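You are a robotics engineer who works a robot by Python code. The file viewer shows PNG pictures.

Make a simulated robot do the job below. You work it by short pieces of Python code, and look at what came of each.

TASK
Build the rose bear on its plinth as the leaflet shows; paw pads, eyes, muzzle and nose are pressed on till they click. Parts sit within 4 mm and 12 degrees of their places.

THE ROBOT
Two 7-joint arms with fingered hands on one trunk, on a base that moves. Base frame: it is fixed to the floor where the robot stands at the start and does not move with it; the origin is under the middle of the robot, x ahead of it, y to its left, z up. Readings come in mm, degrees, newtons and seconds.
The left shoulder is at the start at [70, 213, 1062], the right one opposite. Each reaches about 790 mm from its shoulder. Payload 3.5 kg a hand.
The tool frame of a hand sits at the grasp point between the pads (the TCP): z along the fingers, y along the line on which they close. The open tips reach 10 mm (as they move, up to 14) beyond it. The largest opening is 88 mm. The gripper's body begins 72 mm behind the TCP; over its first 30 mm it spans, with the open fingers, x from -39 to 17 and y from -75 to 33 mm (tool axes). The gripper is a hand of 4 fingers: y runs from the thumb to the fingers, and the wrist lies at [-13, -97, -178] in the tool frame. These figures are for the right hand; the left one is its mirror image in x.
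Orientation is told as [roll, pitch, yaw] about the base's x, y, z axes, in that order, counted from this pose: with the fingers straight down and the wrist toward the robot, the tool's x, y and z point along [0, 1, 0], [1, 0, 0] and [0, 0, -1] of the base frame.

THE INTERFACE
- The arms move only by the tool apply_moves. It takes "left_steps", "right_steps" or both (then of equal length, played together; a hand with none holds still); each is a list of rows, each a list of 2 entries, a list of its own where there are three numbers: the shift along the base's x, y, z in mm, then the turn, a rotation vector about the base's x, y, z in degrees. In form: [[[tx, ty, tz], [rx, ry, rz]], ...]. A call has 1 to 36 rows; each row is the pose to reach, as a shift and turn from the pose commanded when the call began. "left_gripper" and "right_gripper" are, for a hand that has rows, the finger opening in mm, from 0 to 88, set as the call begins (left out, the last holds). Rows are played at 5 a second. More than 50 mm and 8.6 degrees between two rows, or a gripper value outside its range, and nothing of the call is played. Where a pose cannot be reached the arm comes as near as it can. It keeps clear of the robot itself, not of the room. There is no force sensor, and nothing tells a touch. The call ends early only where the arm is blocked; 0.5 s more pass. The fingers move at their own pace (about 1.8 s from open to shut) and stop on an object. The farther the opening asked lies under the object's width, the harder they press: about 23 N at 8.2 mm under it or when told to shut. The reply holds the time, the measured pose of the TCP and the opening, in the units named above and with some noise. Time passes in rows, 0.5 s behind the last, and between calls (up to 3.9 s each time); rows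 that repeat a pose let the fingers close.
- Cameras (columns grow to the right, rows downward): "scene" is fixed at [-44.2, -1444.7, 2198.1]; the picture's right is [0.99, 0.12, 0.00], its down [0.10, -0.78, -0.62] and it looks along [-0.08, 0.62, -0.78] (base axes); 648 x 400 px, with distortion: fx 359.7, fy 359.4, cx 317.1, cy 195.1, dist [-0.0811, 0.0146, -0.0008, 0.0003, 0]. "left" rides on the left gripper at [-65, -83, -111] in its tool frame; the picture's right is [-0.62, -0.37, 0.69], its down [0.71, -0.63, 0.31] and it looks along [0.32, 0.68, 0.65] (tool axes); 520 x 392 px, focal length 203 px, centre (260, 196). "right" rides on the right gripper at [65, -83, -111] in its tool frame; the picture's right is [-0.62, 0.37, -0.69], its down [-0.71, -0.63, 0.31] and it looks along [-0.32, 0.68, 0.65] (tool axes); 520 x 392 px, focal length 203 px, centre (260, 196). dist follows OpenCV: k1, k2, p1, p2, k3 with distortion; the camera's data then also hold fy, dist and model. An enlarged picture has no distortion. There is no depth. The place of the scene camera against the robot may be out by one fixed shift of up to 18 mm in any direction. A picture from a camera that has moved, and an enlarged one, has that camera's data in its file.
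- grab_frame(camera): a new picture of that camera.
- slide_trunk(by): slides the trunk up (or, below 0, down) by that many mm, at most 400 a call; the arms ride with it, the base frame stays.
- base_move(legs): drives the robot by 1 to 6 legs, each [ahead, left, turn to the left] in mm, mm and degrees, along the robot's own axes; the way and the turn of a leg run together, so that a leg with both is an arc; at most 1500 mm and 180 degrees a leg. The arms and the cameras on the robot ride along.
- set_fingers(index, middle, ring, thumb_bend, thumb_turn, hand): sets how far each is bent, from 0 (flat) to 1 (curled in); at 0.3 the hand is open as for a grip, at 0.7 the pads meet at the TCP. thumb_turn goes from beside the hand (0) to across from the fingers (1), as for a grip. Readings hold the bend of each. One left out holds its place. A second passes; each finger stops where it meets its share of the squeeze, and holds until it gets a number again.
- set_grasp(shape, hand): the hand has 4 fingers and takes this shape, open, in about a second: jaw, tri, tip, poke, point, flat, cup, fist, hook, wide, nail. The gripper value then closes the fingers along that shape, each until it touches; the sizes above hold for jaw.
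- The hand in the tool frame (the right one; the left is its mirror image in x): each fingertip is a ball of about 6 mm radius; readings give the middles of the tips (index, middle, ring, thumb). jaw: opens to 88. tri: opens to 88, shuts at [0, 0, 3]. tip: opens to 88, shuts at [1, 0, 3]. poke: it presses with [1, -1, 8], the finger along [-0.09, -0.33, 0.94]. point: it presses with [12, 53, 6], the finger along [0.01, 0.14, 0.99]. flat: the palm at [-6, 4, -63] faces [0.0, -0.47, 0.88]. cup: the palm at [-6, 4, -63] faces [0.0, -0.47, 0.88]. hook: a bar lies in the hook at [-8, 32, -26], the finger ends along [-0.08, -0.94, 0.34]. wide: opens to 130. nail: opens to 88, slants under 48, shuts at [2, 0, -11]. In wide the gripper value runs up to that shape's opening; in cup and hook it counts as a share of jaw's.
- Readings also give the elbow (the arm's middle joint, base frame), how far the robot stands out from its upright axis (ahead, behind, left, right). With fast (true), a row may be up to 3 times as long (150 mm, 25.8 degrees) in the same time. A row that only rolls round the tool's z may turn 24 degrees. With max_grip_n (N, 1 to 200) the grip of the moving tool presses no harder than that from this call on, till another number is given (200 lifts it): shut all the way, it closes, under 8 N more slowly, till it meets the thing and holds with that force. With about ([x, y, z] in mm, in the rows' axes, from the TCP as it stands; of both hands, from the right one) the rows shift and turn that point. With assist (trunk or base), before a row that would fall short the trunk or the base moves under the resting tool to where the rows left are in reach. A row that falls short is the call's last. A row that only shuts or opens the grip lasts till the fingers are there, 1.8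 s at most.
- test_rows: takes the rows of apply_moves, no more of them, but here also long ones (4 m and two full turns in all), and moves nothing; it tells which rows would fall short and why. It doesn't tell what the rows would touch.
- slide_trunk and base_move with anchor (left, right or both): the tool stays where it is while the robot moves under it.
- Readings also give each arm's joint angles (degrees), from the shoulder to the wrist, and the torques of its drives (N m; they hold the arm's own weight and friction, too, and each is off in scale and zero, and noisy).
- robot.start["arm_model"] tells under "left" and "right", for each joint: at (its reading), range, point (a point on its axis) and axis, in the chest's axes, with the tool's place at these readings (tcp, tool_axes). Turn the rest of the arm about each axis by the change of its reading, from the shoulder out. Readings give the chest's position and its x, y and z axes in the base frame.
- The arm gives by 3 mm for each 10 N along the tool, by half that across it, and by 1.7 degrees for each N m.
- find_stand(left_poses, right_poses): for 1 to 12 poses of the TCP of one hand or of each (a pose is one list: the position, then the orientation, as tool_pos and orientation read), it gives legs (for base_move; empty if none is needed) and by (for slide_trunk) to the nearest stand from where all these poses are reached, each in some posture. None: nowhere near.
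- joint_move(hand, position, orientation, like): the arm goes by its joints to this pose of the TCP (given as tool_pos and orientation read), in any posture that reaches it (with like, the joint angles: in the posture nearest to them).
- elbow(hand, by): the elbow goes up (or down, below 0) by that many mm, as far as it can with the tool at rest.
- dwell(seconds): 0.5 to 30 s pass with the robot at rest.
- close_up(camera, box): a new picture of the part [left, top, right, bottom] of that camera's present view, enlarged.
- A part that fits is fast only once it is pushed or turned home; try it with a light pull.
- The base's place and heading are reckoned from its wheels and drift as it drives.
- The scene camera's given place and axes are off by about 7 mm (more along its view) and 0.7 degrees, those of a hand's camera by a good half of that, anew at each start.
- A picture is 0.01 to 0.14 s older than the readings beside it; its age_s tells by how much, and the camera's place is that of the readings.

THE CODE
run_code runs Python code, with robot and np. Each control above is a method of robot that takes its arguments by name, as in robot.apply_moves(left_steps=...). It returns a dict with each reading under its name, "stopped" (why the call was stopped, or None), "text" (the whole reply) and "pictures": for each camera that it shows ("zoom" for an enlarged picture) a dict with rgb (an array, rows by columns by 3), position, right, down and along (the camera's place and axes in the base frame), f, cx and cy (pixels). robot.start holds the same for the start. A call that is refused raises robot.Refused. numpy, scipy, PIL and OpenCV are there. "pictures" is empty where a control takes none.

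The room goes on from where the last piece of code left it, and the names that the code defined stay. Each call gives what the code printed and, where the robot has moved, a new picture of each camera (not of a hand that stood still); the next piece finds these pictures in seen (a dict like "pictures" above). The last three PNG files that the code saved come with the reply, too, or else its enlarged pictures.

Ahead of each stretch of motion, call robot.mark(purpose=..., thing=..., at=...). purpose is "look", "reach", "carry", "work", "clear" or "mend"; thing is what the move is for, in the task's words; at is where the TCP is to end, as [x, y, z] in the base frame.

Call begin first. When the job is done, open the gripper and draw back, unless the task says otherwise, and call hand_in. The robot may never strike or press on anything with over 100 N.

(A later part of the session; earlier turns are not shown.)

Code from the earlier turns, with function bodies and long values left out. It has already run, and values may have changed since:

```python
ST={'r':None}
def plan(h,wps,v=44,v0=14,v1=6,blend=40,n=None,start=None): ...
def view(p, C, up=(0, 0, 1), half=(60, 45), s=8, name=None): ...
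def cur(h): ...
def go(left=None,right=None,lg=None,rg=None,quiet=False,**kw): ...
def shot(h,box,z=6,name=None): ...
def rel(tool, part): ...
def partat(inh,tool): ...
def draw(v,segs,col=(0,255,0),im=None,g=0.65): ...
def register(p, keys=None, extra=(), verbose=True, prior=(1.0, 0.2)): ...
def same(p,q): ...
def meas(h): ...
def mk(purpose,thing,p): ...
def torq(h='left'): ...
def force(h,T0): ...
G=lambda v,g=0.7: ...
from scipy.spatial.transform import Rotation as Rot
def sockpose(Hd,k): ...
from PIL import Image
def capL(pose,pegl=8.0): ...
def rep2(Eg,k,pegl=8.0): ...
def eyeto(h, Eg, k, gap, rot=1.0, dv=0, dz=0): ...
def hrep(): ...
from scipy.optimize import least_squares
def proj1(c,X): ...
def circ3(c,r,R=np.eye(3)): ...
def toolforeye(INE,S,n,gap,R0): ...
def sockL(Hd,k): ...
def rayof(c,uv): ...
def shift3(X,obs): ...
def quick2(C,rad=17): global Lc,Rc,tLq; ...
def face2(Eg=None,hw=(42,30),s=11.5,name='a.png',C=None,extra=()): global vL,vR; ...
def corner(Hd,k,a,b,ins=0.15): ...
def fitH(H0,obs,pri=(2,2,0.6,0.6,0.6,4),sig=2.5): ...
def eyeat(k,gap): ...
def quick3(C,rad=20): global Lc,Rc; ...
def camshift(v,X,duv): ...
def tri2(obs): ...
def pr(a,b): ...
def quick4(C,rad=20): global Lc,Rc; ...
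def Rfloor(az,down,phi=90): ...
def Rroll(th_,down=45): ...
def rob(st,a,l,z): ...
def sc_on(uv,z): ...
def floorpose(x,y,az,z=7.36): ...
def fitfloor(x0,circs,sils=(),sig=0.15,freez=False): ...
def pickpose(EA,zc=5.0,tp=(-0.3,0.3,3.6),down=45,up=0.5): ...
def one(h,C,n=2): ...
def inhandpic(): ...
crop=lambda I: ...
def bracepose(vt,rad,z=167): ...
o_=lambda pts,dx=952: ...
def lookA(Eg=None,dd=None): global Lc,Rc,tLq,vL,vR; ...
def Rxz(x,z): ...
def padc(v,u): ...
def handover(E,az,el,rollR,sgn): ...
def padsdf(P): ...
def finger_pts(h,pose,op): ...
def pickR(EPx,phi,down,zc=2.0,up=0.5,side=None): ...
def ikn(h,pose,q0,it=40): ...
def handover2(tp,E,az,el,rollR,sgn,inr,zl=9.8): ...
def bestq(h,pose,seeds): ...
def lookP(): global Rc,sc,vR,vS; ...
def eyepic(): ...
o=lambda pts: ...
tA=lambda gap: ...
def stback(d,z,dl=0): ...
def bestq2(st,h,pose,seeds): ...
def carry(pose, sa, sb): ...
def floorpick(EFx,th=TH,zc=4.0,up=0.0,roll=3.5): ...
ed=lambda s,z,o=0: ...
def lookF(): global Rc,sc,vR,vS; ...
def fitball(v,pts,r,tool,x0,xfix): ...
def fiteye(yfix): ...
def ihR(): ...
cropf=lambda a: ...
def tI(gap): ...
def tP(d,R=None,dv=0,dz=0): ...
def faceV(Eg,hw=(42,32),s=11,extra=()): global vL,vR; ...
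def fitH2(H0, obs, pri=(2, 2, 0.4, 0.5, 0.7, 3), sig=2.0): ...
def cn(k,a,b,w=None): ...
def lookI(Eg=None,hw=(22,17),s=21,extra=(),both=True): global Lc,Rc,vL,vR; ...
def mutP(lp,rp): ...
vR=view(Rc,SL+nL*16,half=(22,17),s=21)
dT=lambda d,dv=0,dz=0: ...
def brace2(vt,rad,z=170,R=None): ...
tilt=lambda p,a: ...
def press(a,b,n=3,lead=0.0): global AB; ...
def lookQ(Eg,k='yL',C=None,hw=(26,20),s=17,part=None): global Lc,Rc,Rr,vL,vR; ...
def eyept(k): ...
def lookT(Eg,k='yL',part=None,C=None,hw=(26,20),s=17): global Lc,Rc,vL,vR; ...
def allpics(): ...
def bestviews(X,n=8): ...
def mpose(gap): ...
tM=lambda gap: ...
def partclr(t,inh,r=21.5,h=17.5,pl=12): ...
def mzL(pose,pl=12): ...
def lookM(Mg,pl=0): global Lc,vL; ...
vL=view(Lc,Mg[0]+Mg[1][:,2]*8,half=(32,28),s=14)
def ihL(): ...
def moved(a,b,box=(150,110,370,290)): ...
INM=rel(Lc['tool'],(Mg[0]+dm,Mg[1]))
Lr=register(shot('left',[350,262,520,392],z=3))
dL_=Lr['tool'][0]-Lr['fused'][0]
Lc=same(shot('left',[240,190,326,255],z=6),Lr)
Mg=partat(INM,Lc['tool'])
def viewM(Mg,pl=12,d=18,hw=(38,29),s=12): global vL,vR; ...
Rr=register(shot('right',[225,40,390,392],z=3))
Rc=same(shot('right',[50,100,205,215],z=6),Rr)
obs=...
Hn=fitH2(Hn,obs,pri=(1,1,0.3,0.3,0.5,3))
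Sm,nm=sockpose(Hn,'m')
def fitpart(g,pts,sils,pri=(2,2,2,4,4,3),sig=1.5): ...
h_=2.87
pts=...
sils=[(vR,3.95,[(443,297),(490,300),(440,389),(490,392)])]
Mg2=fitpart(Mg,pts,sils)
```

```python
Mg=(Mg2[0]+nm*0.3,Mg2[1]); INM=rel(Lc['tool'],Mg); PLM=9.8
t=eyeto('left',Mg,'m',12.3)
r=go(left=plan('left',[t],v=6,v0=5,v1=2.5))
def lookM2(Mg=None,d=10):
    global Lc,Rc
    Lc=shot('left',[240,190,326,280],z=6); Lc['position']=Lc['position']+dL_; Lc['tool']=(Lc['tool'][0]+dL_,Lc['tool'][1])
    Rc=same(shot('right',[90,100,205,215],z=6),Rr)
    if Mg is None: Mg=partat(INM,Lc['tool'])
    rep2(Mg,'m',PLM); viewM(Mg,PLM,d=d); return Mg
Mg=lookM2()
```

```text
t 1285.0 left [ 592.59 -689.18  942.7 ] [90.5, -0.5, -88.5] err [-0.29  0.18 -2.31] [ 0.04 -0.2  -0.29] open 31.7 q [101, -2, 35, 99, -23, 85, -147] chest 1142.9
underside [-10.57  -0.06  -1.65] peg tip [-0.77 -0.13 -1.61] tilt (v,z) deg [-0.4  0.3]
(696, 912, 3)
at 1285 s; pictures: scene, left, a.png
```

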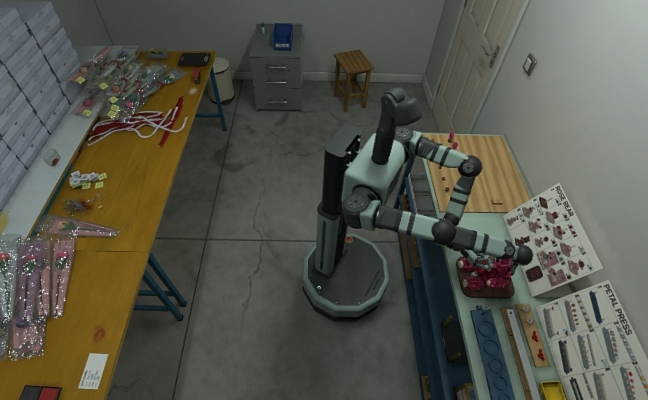

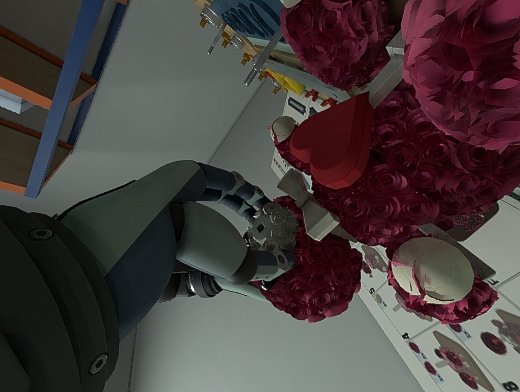

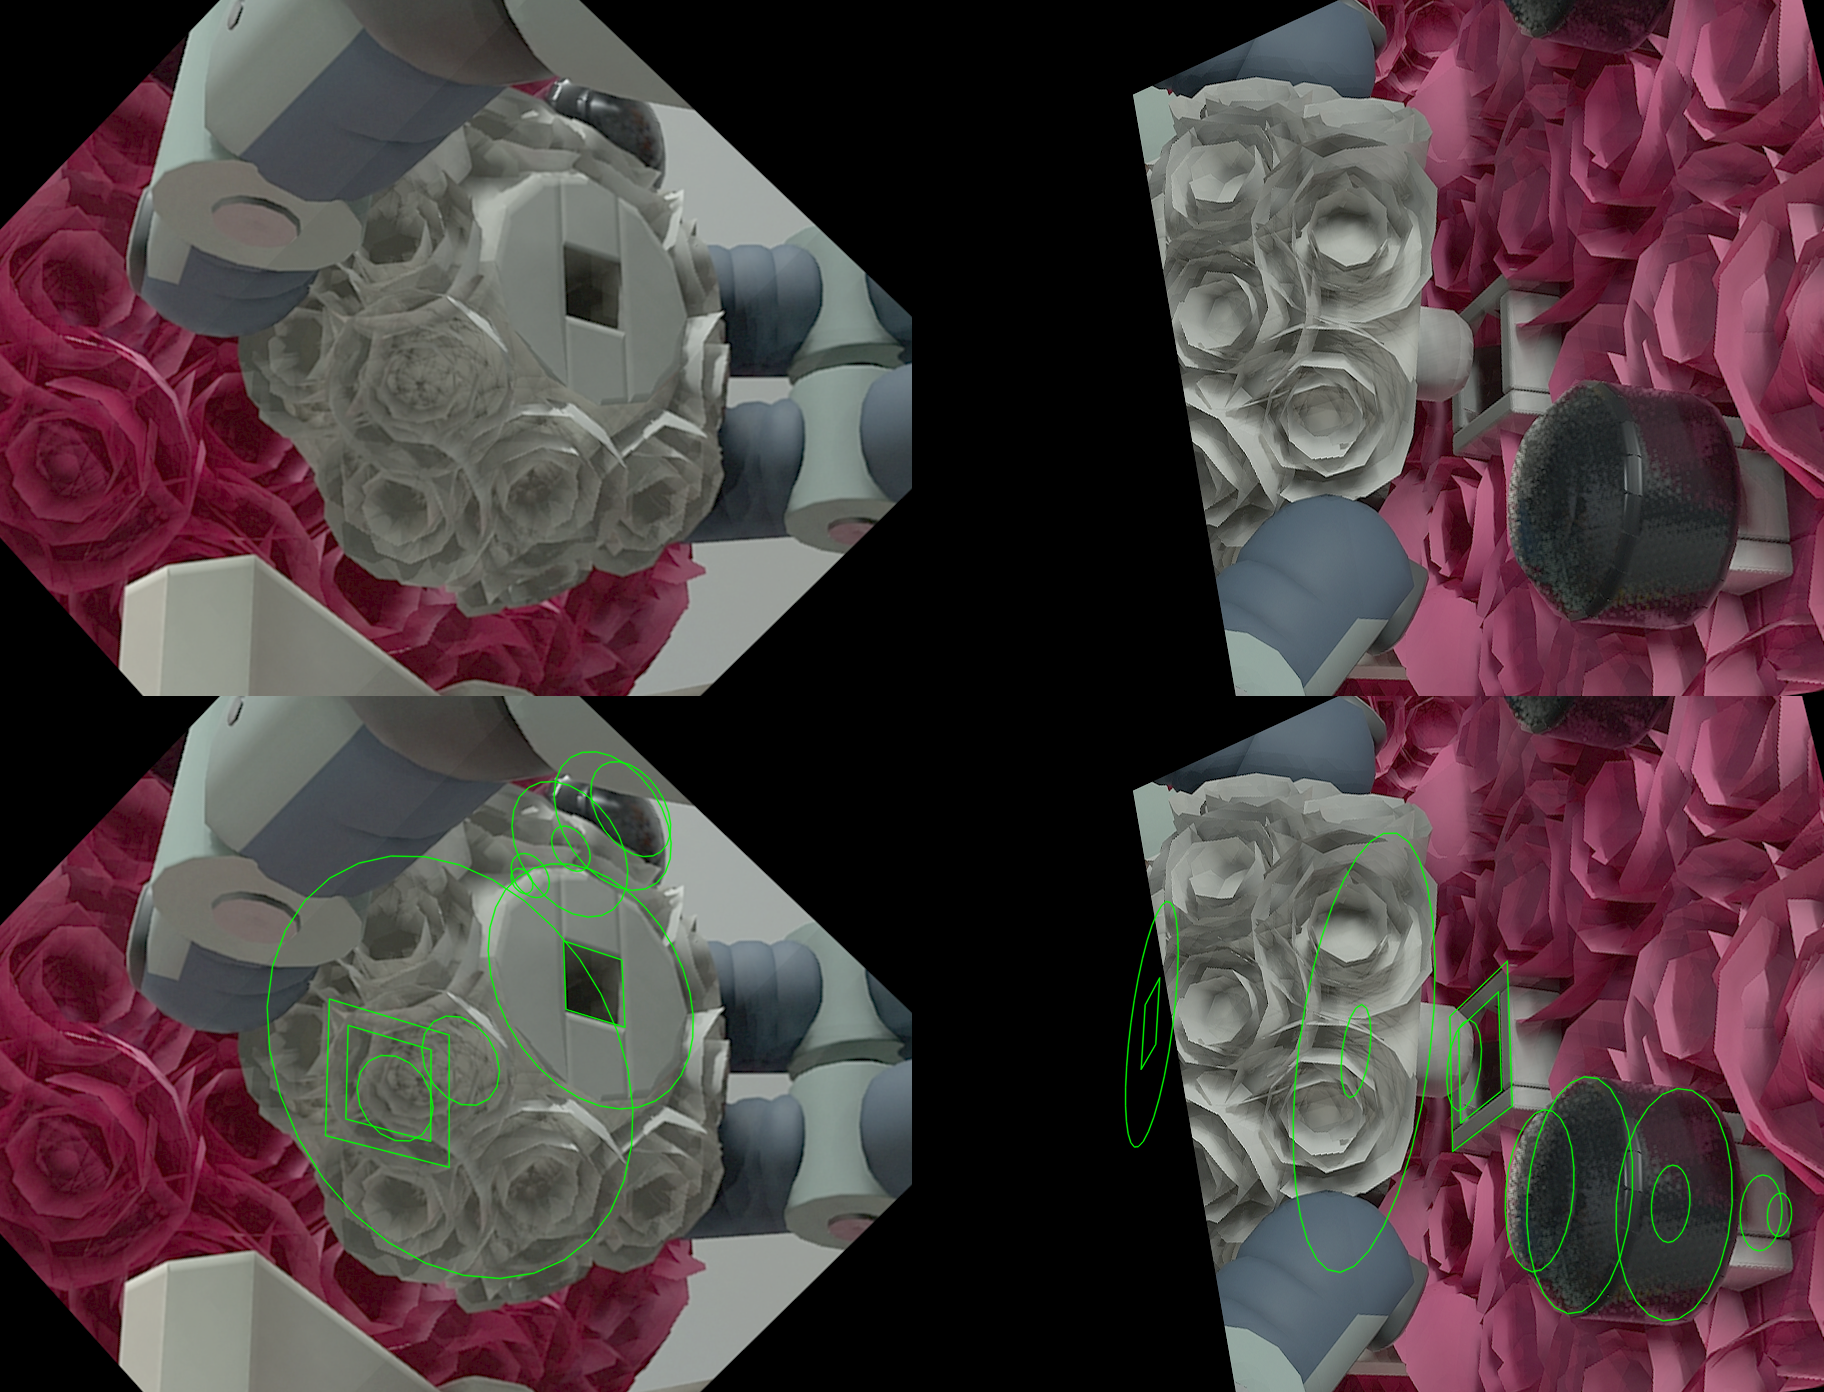

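```python
Lr=register(shot('left',[330,250,520,392],z=3)); dL_=Lr['tool'][0]-Lr['fused'][0]
Lc=same(shot('left',[240,190,326,280],z=6),Lr)
Mg=partat(INM,Lc['tool']); rep2(Mg,'m',PLM); viewM(Mg,PLM,d=8,hw=(26,20),s=17.5)
```

```text
reg left 29 d [-1.41  0.33 -0.23  0.07  0.04  0.09] rms 0.09 true-cmd [-1.58  0.82 -1.54] [ 0.09 -0.18 -0.23]
underside [-11.71   0.1   -0.68] peg tip [-1.91  0.04 -0.64] tilt (v,z) deg [-0.3  0.2]
(700, 910, 3)
at 1285 s; pictures: a.png
```

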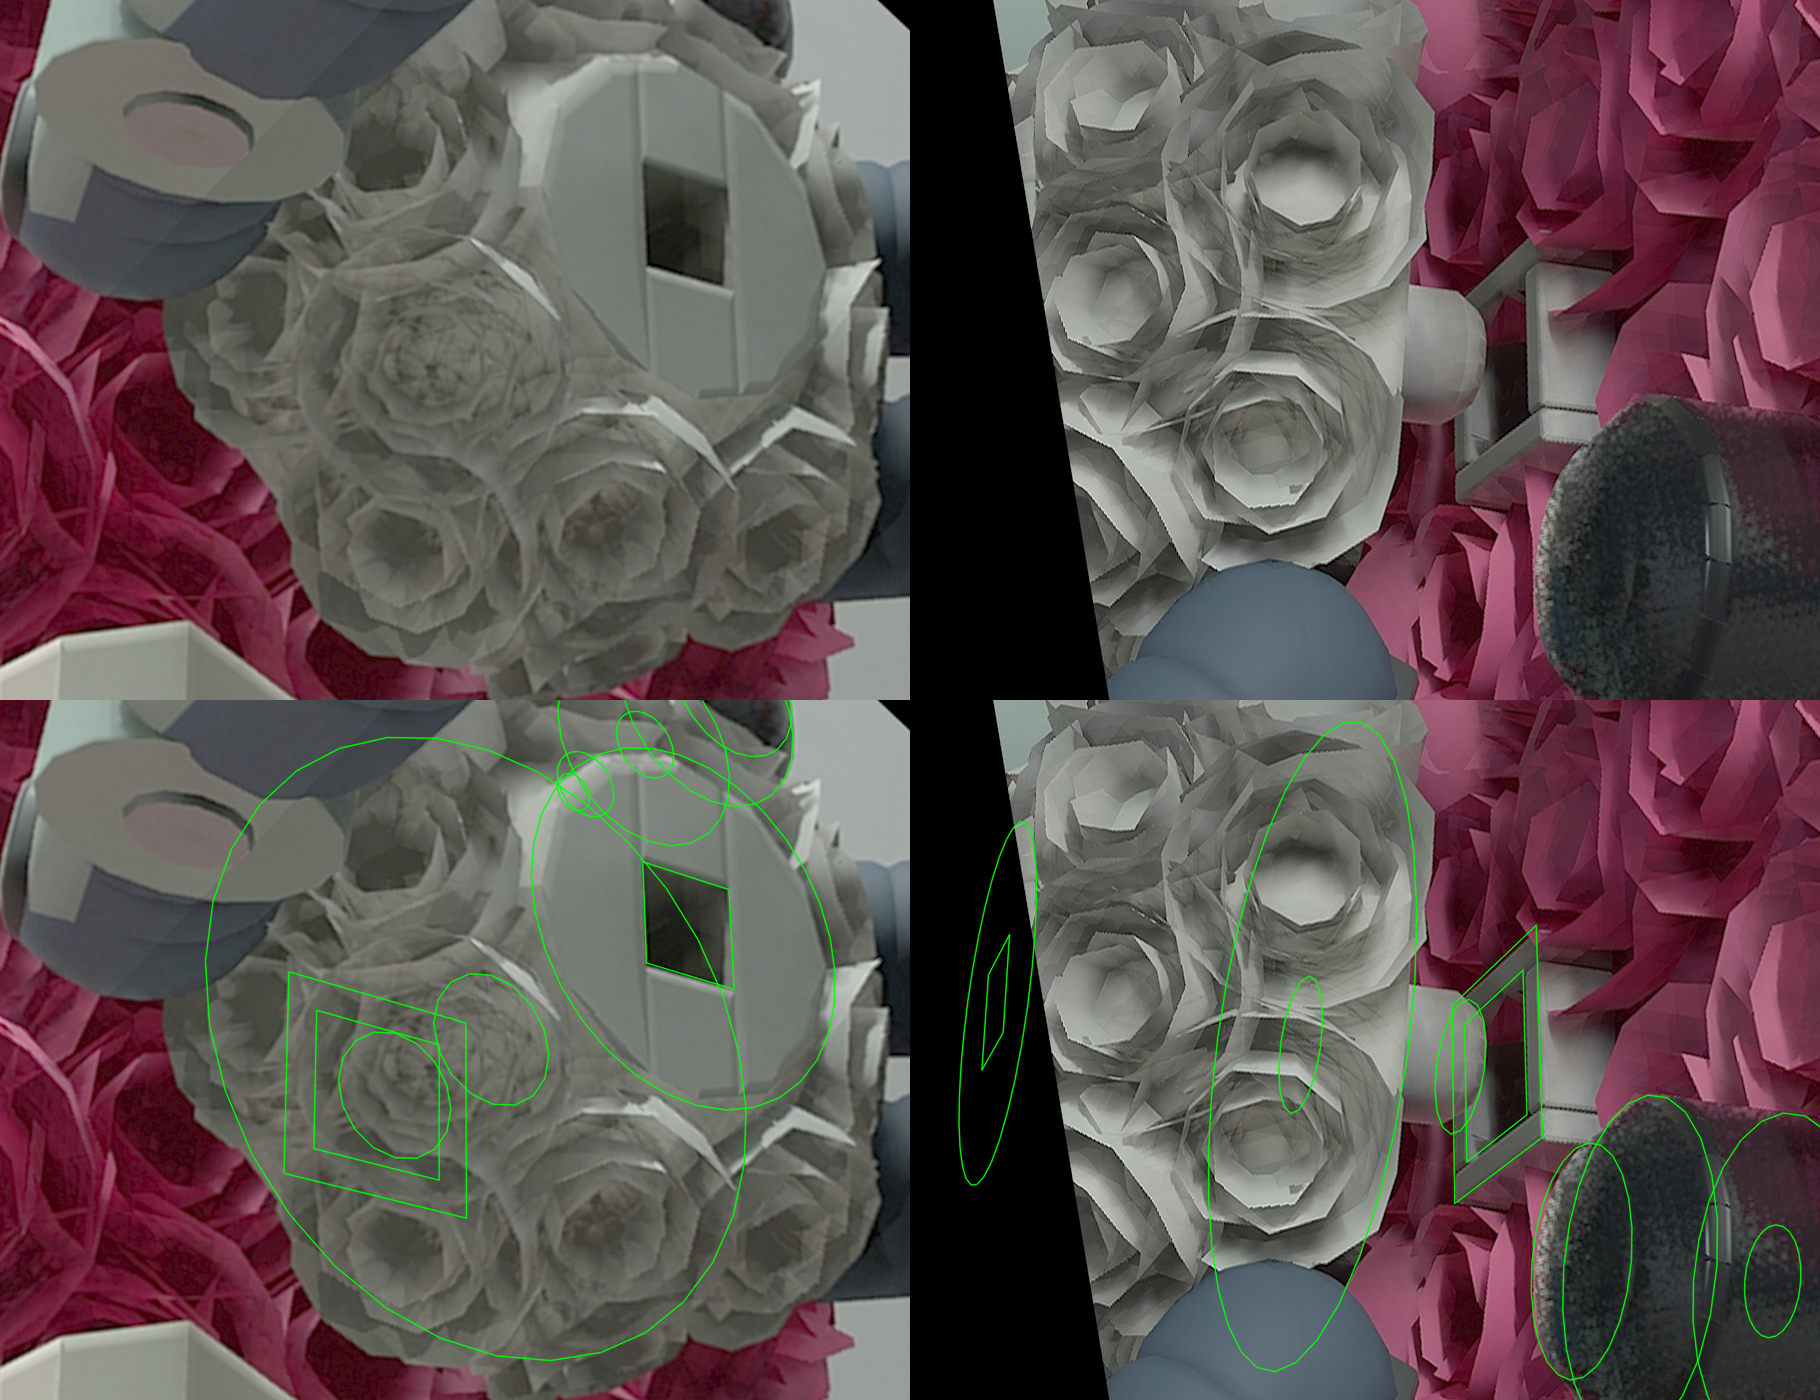

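```python
import inspect
Mg=lookM2()
print(cur('left')[0],meas('left')[0],Lc['tool'][0]-dL_)
print(Rr.keys() if hasattr(Rr,'keys') else Rr)
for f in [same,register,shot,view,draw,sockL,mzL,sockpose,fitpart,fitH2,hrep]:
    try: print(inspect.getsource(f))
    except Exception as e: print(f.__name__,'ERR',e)
```

```text
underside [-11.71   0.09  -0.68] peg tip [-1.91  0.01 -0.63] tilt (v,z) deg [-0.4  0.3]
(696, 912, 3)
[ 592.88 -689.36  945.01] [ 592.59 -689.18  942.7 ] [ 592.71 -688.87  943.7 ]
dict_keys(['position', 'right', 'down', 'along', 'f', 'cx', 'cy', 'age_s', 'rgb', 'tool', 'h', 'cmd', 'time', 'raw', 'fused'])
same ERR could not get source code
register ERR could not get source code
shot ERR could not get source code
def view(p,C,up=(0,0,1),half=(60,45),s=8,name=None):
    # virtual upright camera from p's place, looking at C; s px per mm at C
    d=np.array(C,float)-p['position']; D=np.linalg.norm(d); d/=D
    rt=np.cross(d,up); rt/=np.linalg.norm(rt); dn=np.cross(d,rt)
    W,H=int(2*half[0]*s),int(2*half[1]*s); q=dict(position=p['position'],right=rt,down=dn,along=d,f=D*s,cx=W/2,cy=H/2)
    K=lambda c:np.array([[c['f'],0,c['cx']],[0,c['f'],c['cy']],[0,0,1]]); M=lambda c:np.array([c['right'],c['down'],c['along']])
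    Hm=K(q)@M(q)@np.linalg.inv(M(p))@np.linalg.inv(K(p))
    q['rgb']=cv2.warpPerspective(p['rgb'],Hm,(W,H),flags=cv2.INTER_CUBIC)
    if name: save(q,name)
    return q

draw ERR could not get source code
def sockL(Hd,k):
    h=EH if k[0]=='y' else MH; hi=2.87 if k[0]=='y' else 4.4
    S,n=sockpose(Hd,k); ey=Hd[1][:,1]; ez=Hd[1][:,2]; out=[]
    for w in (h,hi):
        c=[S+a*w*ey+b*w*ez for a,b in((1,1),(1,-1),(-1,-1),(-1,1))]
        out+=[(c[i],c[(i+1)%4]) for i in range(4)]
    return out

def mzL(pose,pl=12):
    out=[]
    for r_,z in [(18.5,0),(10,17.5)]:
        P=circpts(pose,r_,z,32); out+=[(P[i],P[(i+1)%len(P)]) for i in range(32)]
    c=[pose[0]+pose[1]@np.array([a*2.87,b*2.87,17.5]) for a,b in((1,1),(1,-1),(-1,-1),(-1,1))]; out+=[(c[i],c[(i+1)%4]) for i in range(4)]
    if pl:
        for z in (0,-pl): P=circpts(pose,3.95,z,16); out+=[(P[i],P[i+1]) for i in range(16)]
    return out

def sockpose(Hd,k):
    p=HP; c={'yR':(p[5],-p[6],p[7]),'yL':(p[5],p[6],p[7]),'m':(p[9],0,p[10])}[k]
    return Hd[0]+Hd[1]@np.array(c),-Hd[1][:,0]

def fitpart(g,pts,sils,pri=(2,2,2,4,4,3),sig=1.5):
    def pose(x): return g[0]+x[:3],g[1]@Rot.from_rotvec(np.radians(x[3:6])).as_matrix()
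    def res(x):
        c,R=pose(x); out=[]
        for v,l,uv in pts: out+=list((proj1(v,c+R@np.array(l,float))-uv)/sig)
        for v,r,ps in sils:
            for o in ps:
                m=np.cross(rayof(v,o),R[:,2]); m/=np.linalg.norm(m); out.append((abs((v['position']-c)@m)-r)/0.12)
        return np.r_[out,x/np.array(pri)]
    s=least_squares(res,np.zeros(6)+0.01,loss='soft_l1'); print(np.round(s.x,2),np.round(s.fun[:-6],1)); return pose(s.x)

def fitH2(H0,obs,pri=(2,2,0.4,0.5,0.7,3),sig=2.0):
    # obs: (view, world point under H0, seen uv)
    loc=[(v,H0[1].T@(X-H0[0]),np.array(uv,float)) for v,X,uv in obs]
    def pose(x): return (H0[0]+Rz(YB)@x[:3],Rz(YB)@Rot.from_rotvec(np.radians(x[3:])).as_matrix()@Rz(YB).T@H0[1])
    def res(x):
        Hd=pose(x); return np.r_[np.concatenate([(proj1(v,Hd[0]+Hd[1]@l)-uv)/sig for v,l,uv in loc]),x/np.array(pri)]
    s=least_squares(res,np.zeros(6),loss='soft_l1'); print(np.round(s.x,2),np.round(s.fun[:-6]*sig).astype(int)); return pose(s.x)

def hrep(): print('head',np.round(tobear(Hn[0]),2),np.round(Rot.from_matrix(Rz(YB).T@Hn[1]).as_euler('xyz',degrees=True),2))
at 1285 s; pictures: a.png
```

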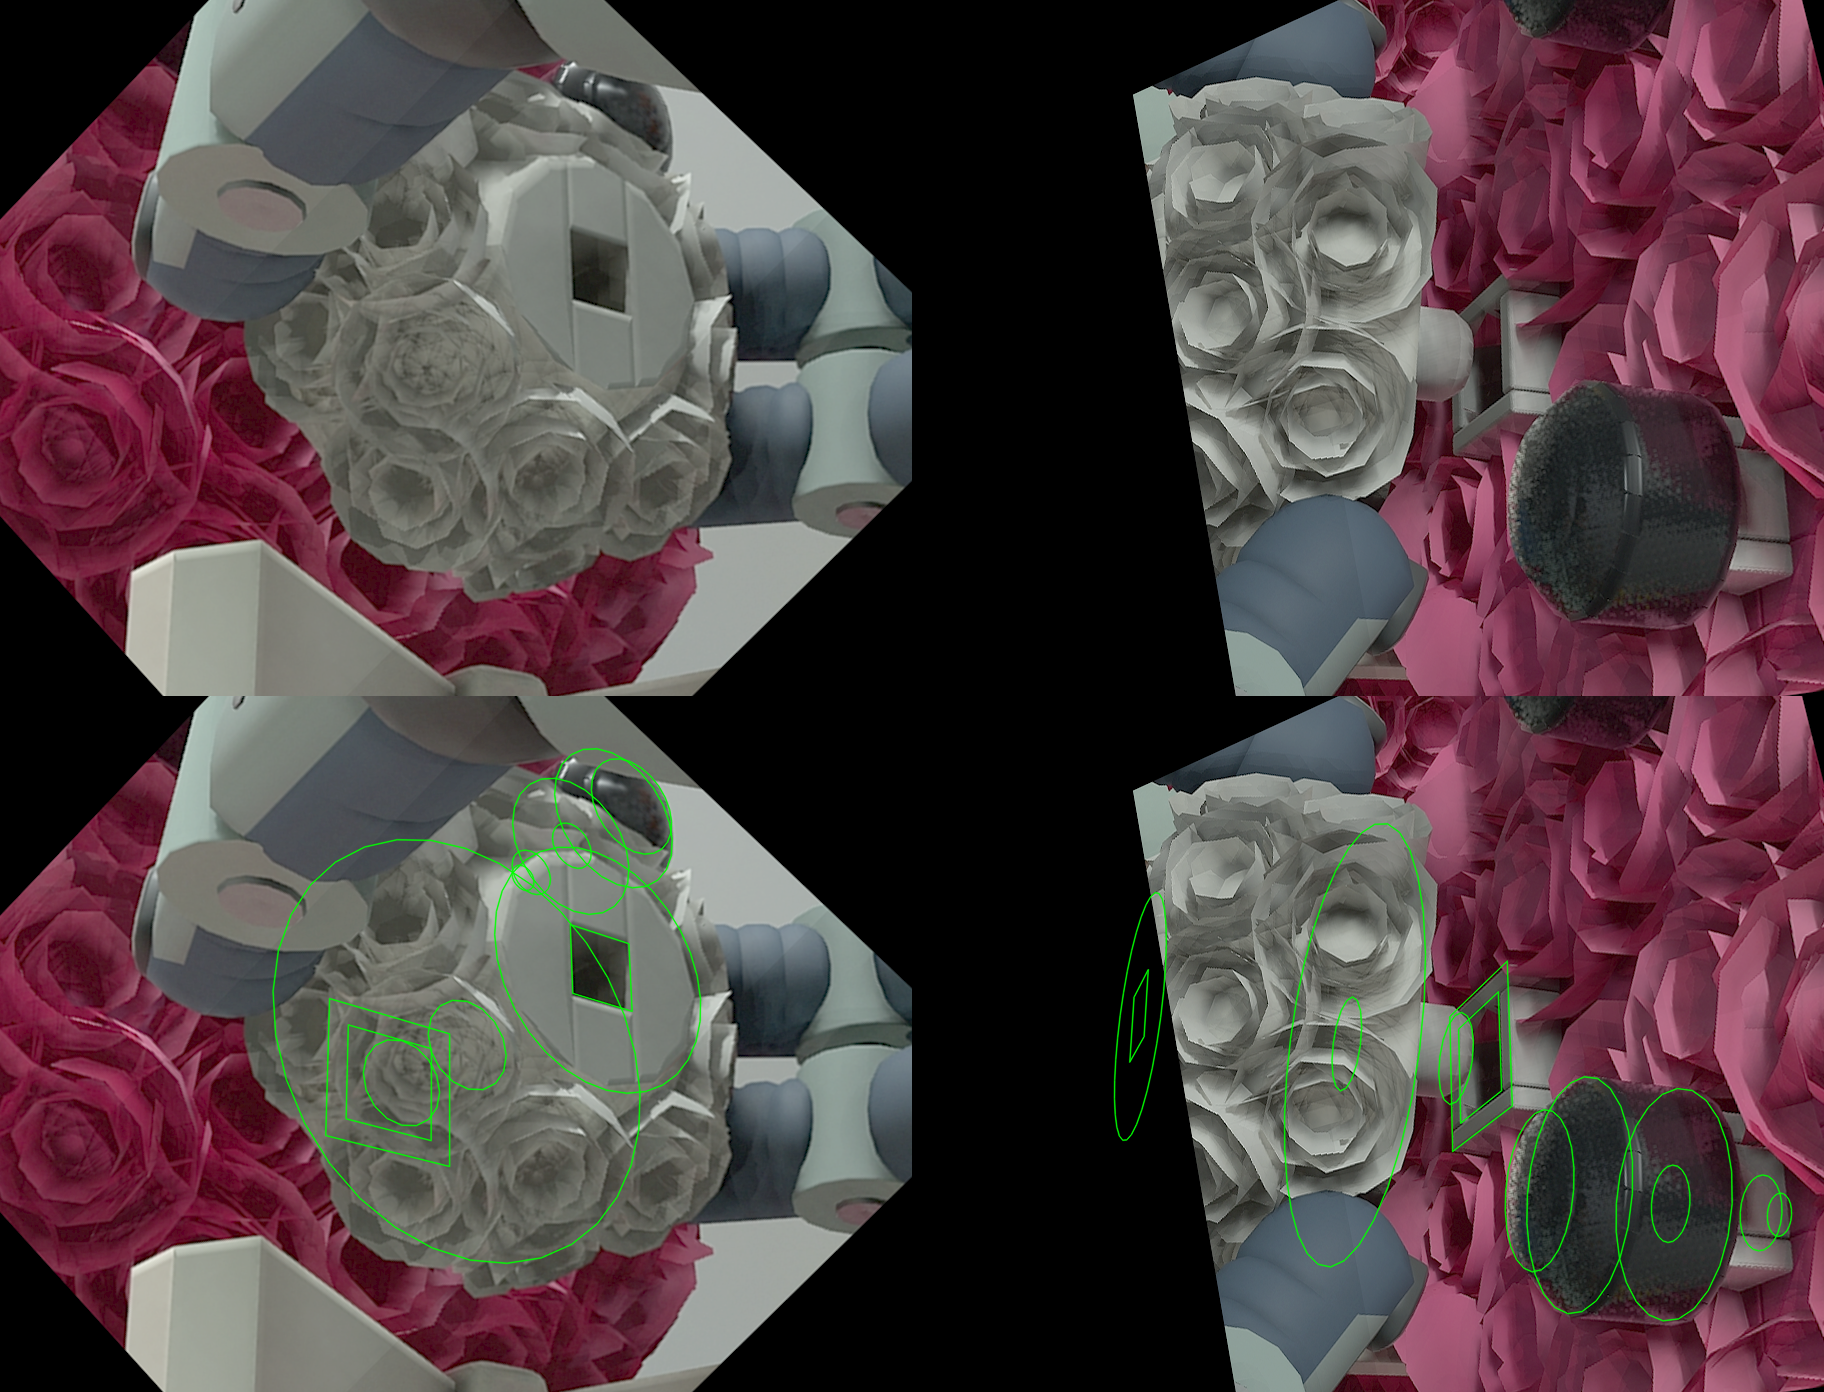

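```python
mk('carry','muzzle',tM(0)[0])
c=cur('left'); ev=Hn[1][:,1]; ez_=Hn[1][:,2]; eu=Hn[1][:,0]
t=(c[0]-0.85*ev+0.45*ez_+eu*1.2,c[1])
go(left=[t],quiet=True)
Mg=lookM2(); print(cur('left')[0],Lc['tool'][0]-dL_)
```

```text
underside [-11.34  -1.08   1.08] peg tip [-1.54 -1.15  1.12] tilt (v,z) deg [-0.4  0.2]
(696, 912, 3)
[ 594.12 -690.14  945.47] [ 593.14 -690.01  945.46]
at 1286 s; pictures: scene, a.png
```

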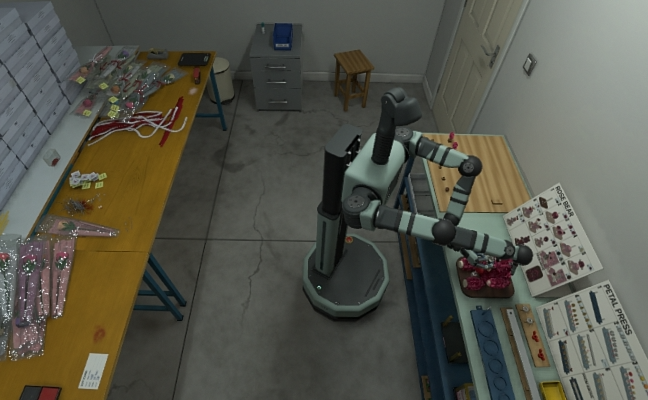

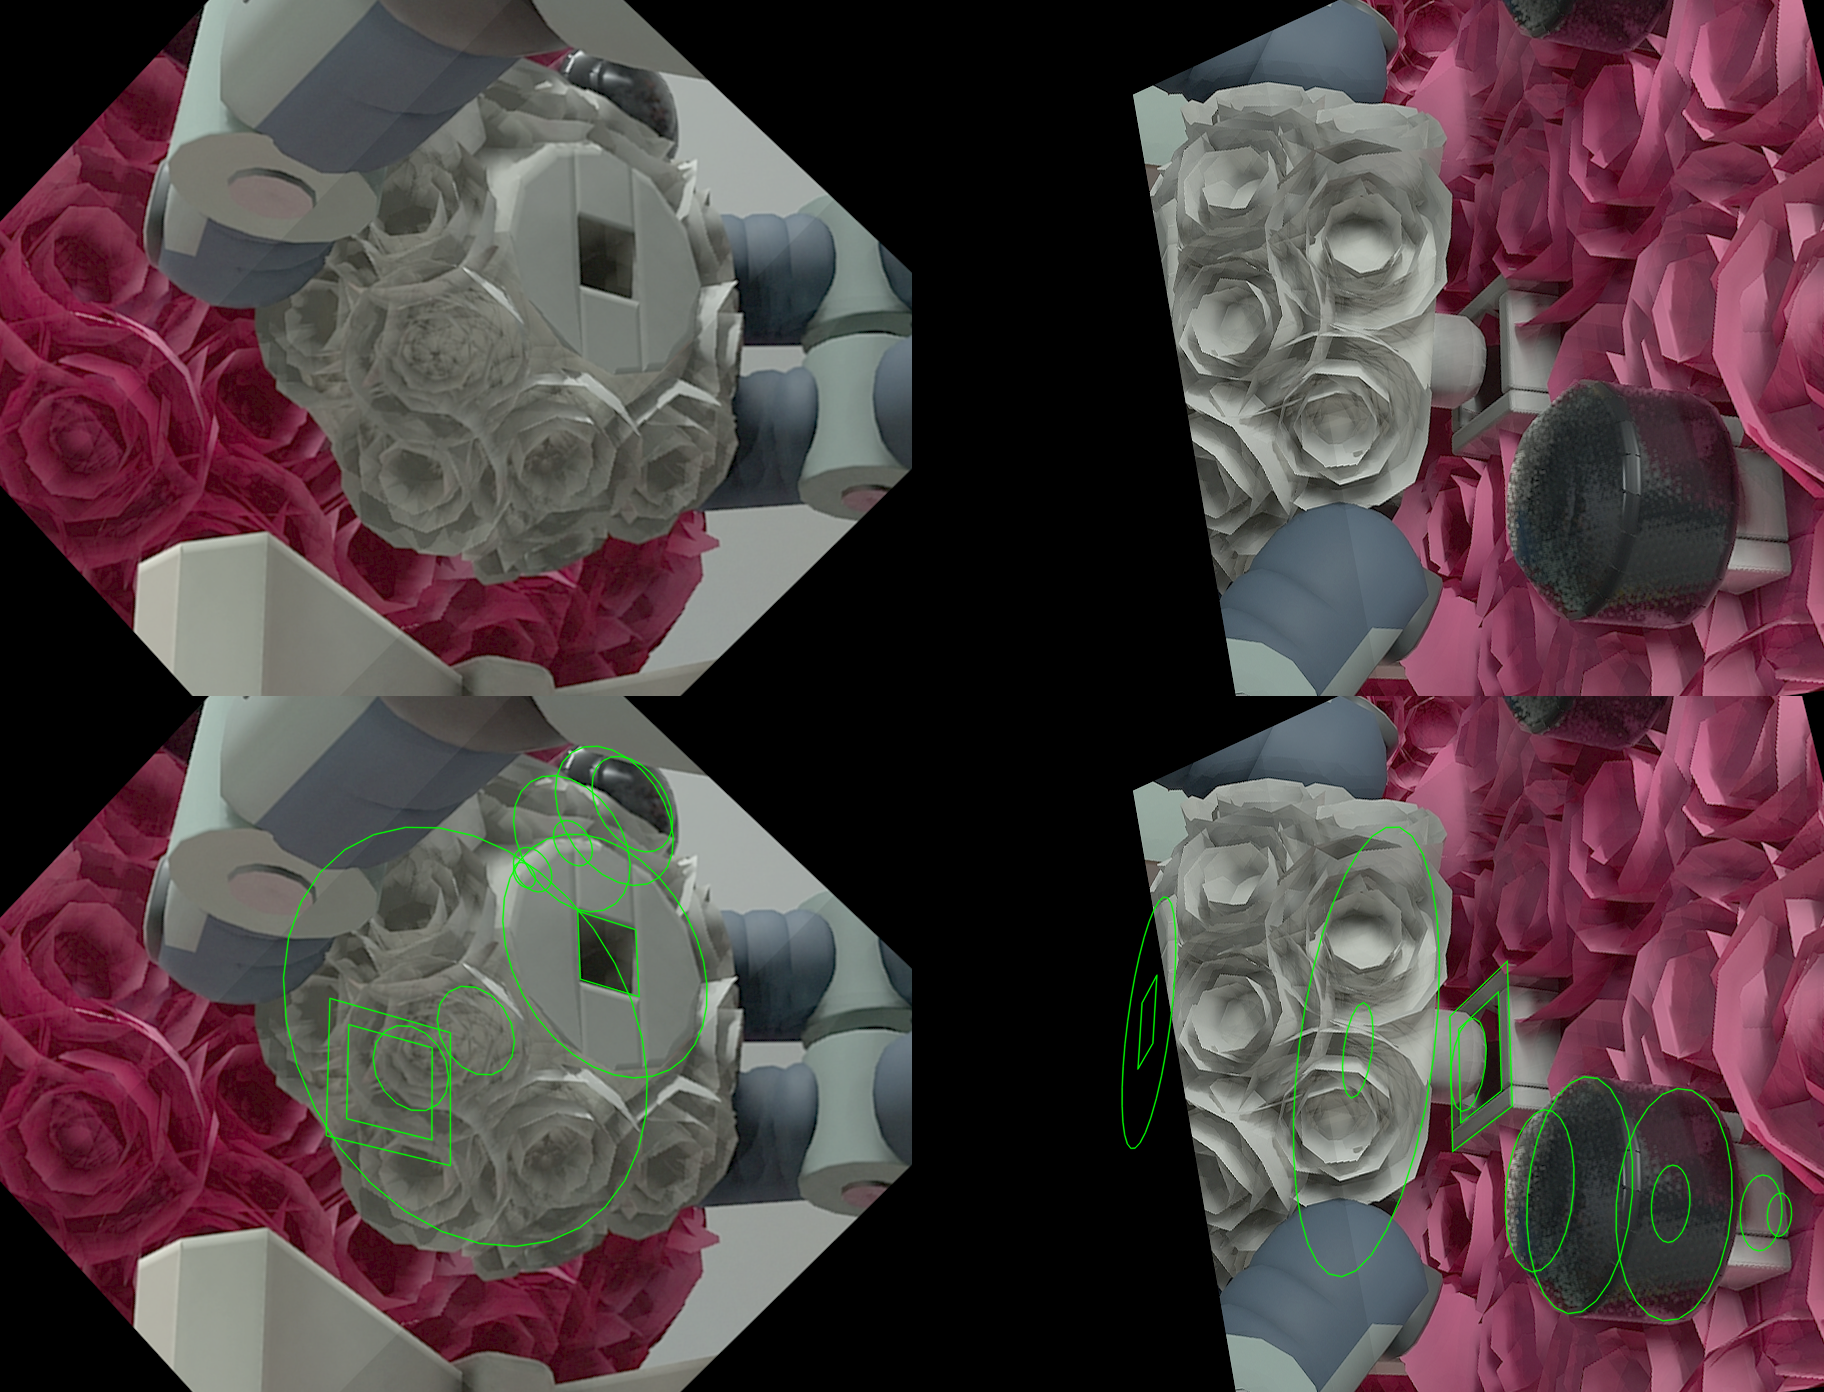

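```python
c=cur('left')
t=(c[0]+0.15*ev-0.9*ez_+eu*0.7,c[1])
go(left=[t],quiet=True)
Mg=lookM2(); print(cur('left')[0],Lc['tool'][0]-dL_)
```

```text
underside [-10.39  -1.03   0.42] peg tip [-0.59 -1.1   0.45] tilt (v,z) deg [-0.4  0.2]
(696, 912, 3)
[ 594.81 -689.96  944.57] [ 594.09 -689.92  944.8 ]
at 1286 s; pictures: scene, a.png
```

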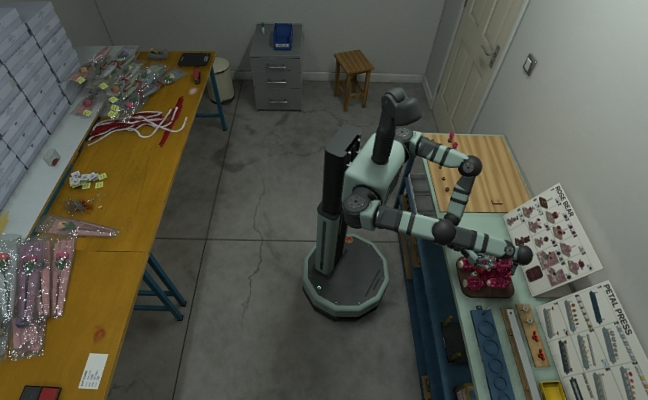

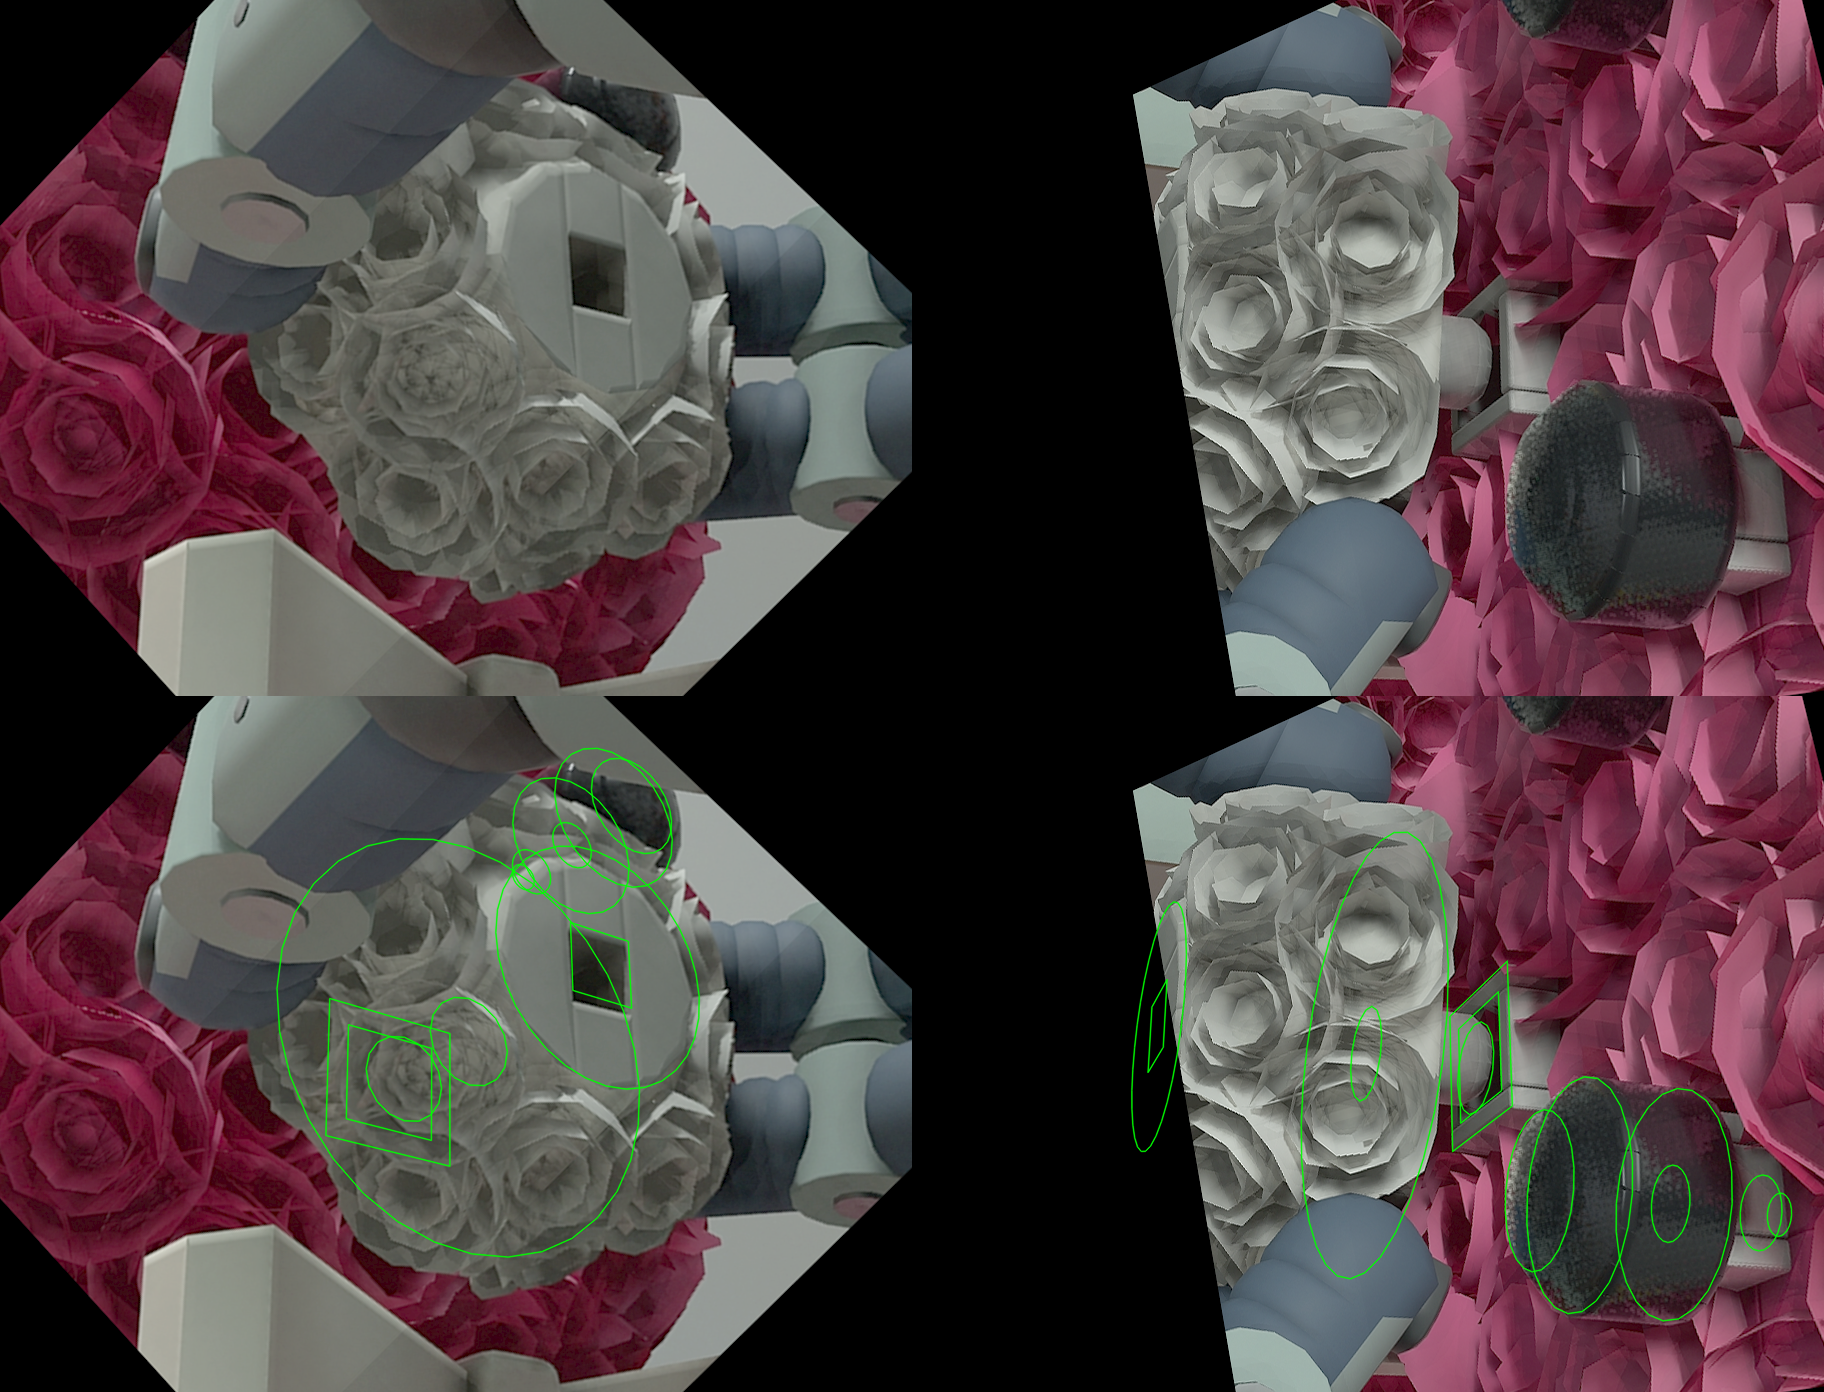

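```python
Mg=lookM2(); print(cur('left')[0],Lc['tool'][0]-dL_, ST['r']['left_fingertips'], ST['r'].get('left_opening'))
print(ST['r'].keys())
```

```text
underside [-10.39  -1.03   0.42] peg tip [-0.59 -1.1   0.45] tilt (v,z) deg [-0.4  0.2]
(696, 912, 3)
[ 594.81 -689.96  944.57] [ 594.09 -689.92  944.8 ] [[-7.4, 22.3, 3.9], [8.3, 20.9, 3.2], [21.5, -2.9, -54.6], [-1.0, -25.5, 3.8]] 31.8
dict_keys(['stopped', 'text', 'time_s', 'left_tool_pos', 'left_orientation', 'left_opening', 'left_shape', 'left_bend', 'left_fingertips', 'left_joint angles', 'left_joint torques', 'left_elbow', 'right_tool_pos', 'right_orientation', 'right_opening', 'right_shape', 'right_bend', 'right_fingertips', 'right_joint angles', 'right_joint torques', 'right_elbow', "left joints allow a turn about the tool's z of", 'trunk travel left (down, up)', 'robot x, y, heading', 'stands out', 'chest position', 'chest axes', 'pictures'])
at 1286 s; pictures: a.png
```

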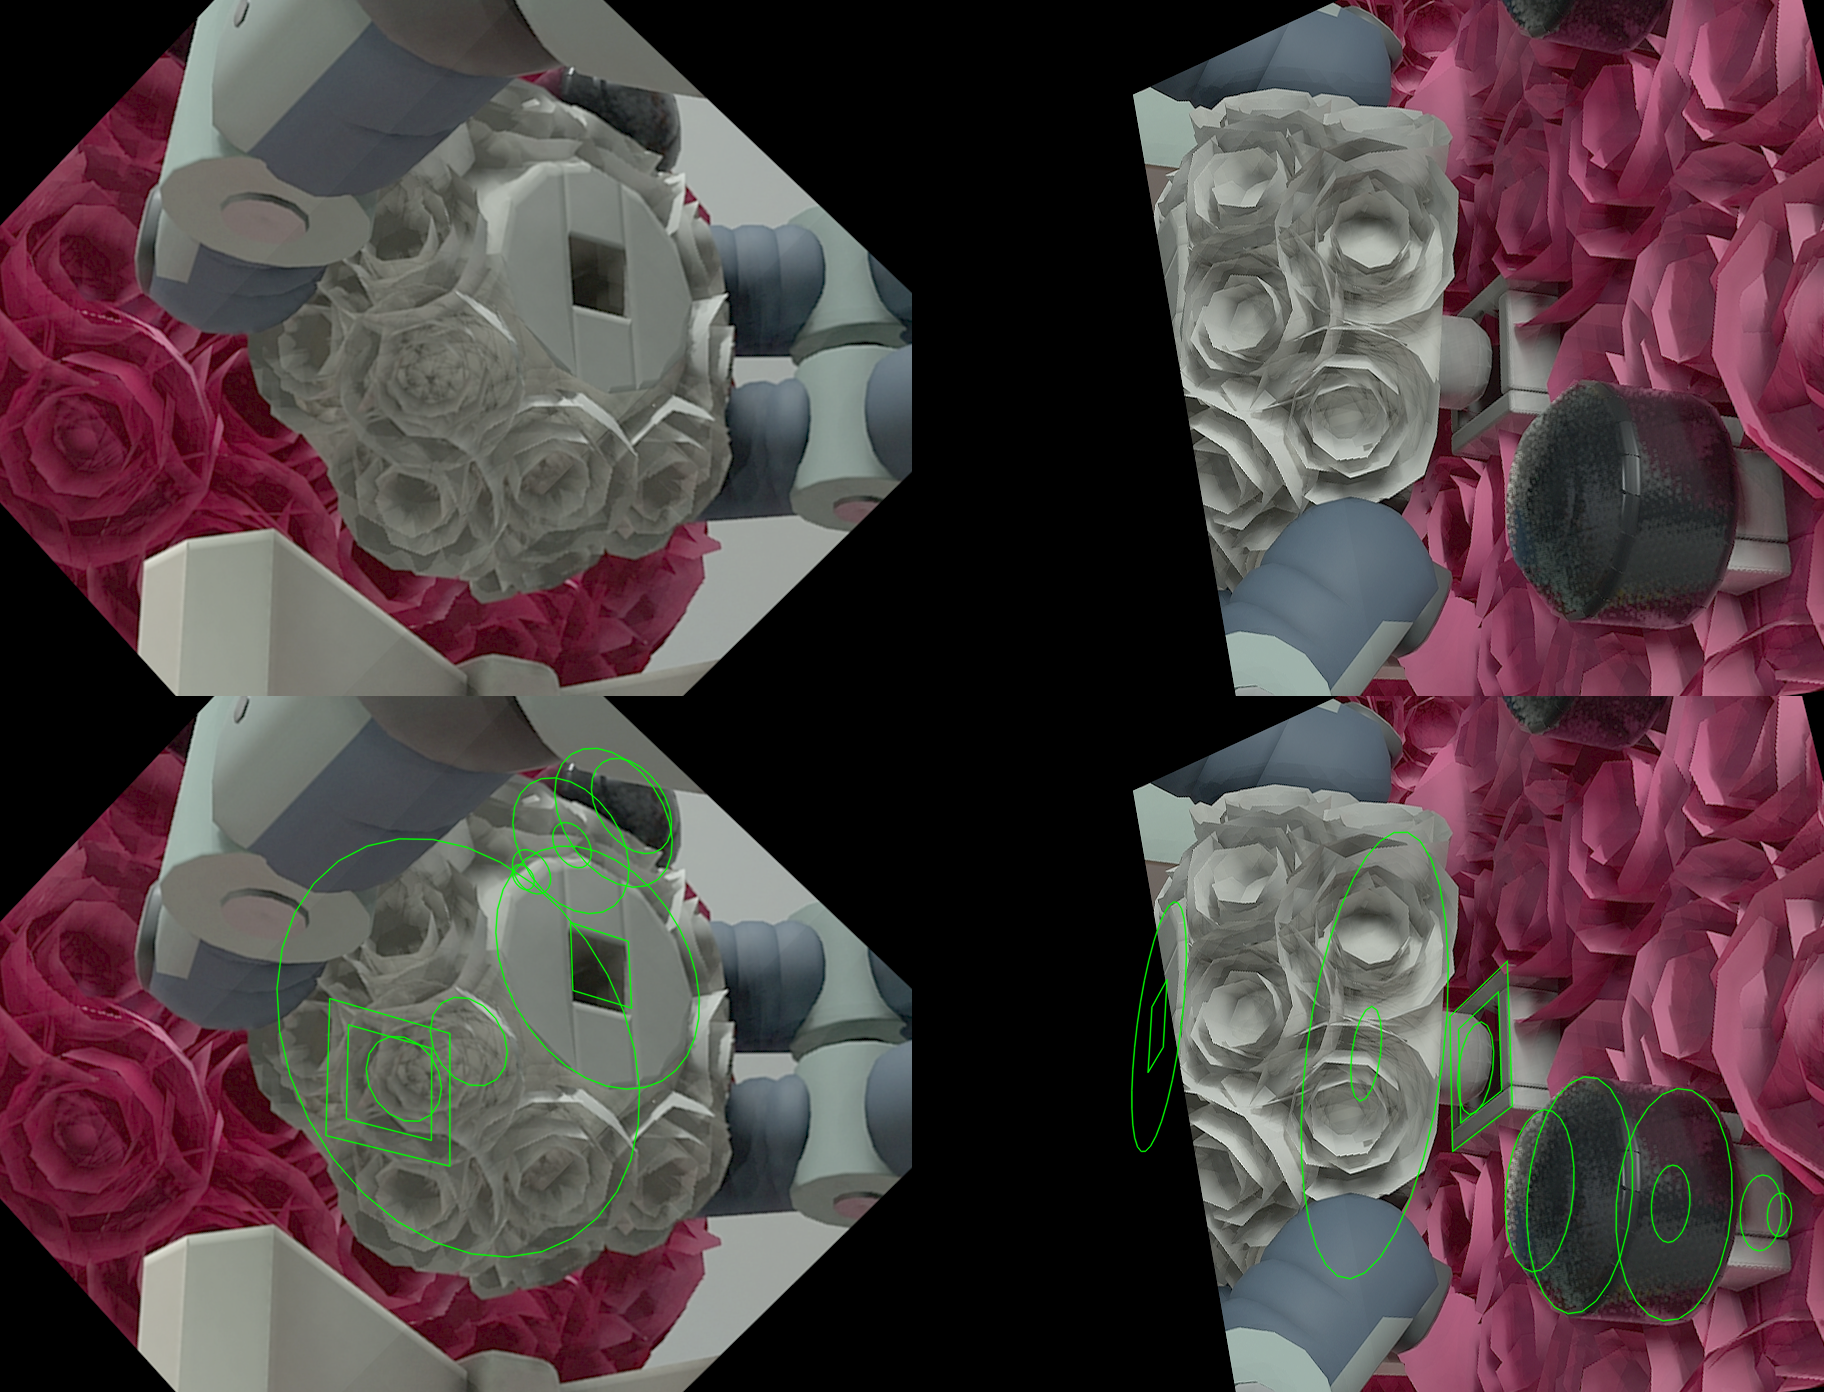

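```python
c=cur('left'); T0L=torq('left'); Rc0=Rc
go(left=[(c[0]+eu*2,c[1]),(c[0]+eu*4,c[1])],quiet=True)
Mg=lookM2(); print(cur('left')[0],Lc['tool'][0]-dL_,force('left',T0L),ST['r']['left_fingertips'])
```

```text
underside [-6.86  0.14  0.  ] peg tip [2.94 0.08 0.03] tilt (v,z) deg [-0.4  0.2]
(696, 912, 3)
[ 598.81 -689.75  944.57] [ 597.56 -688.57  944.39] [0.3 1.6 1.7] [[-7.4, 22.3, 3.9], [8.3, 20.9, 3.2], [21.5, -2.9, -54.6], [-0.3, -24.9, 2.3]]
at 1287 s; pictures: scene, left, a.png
```

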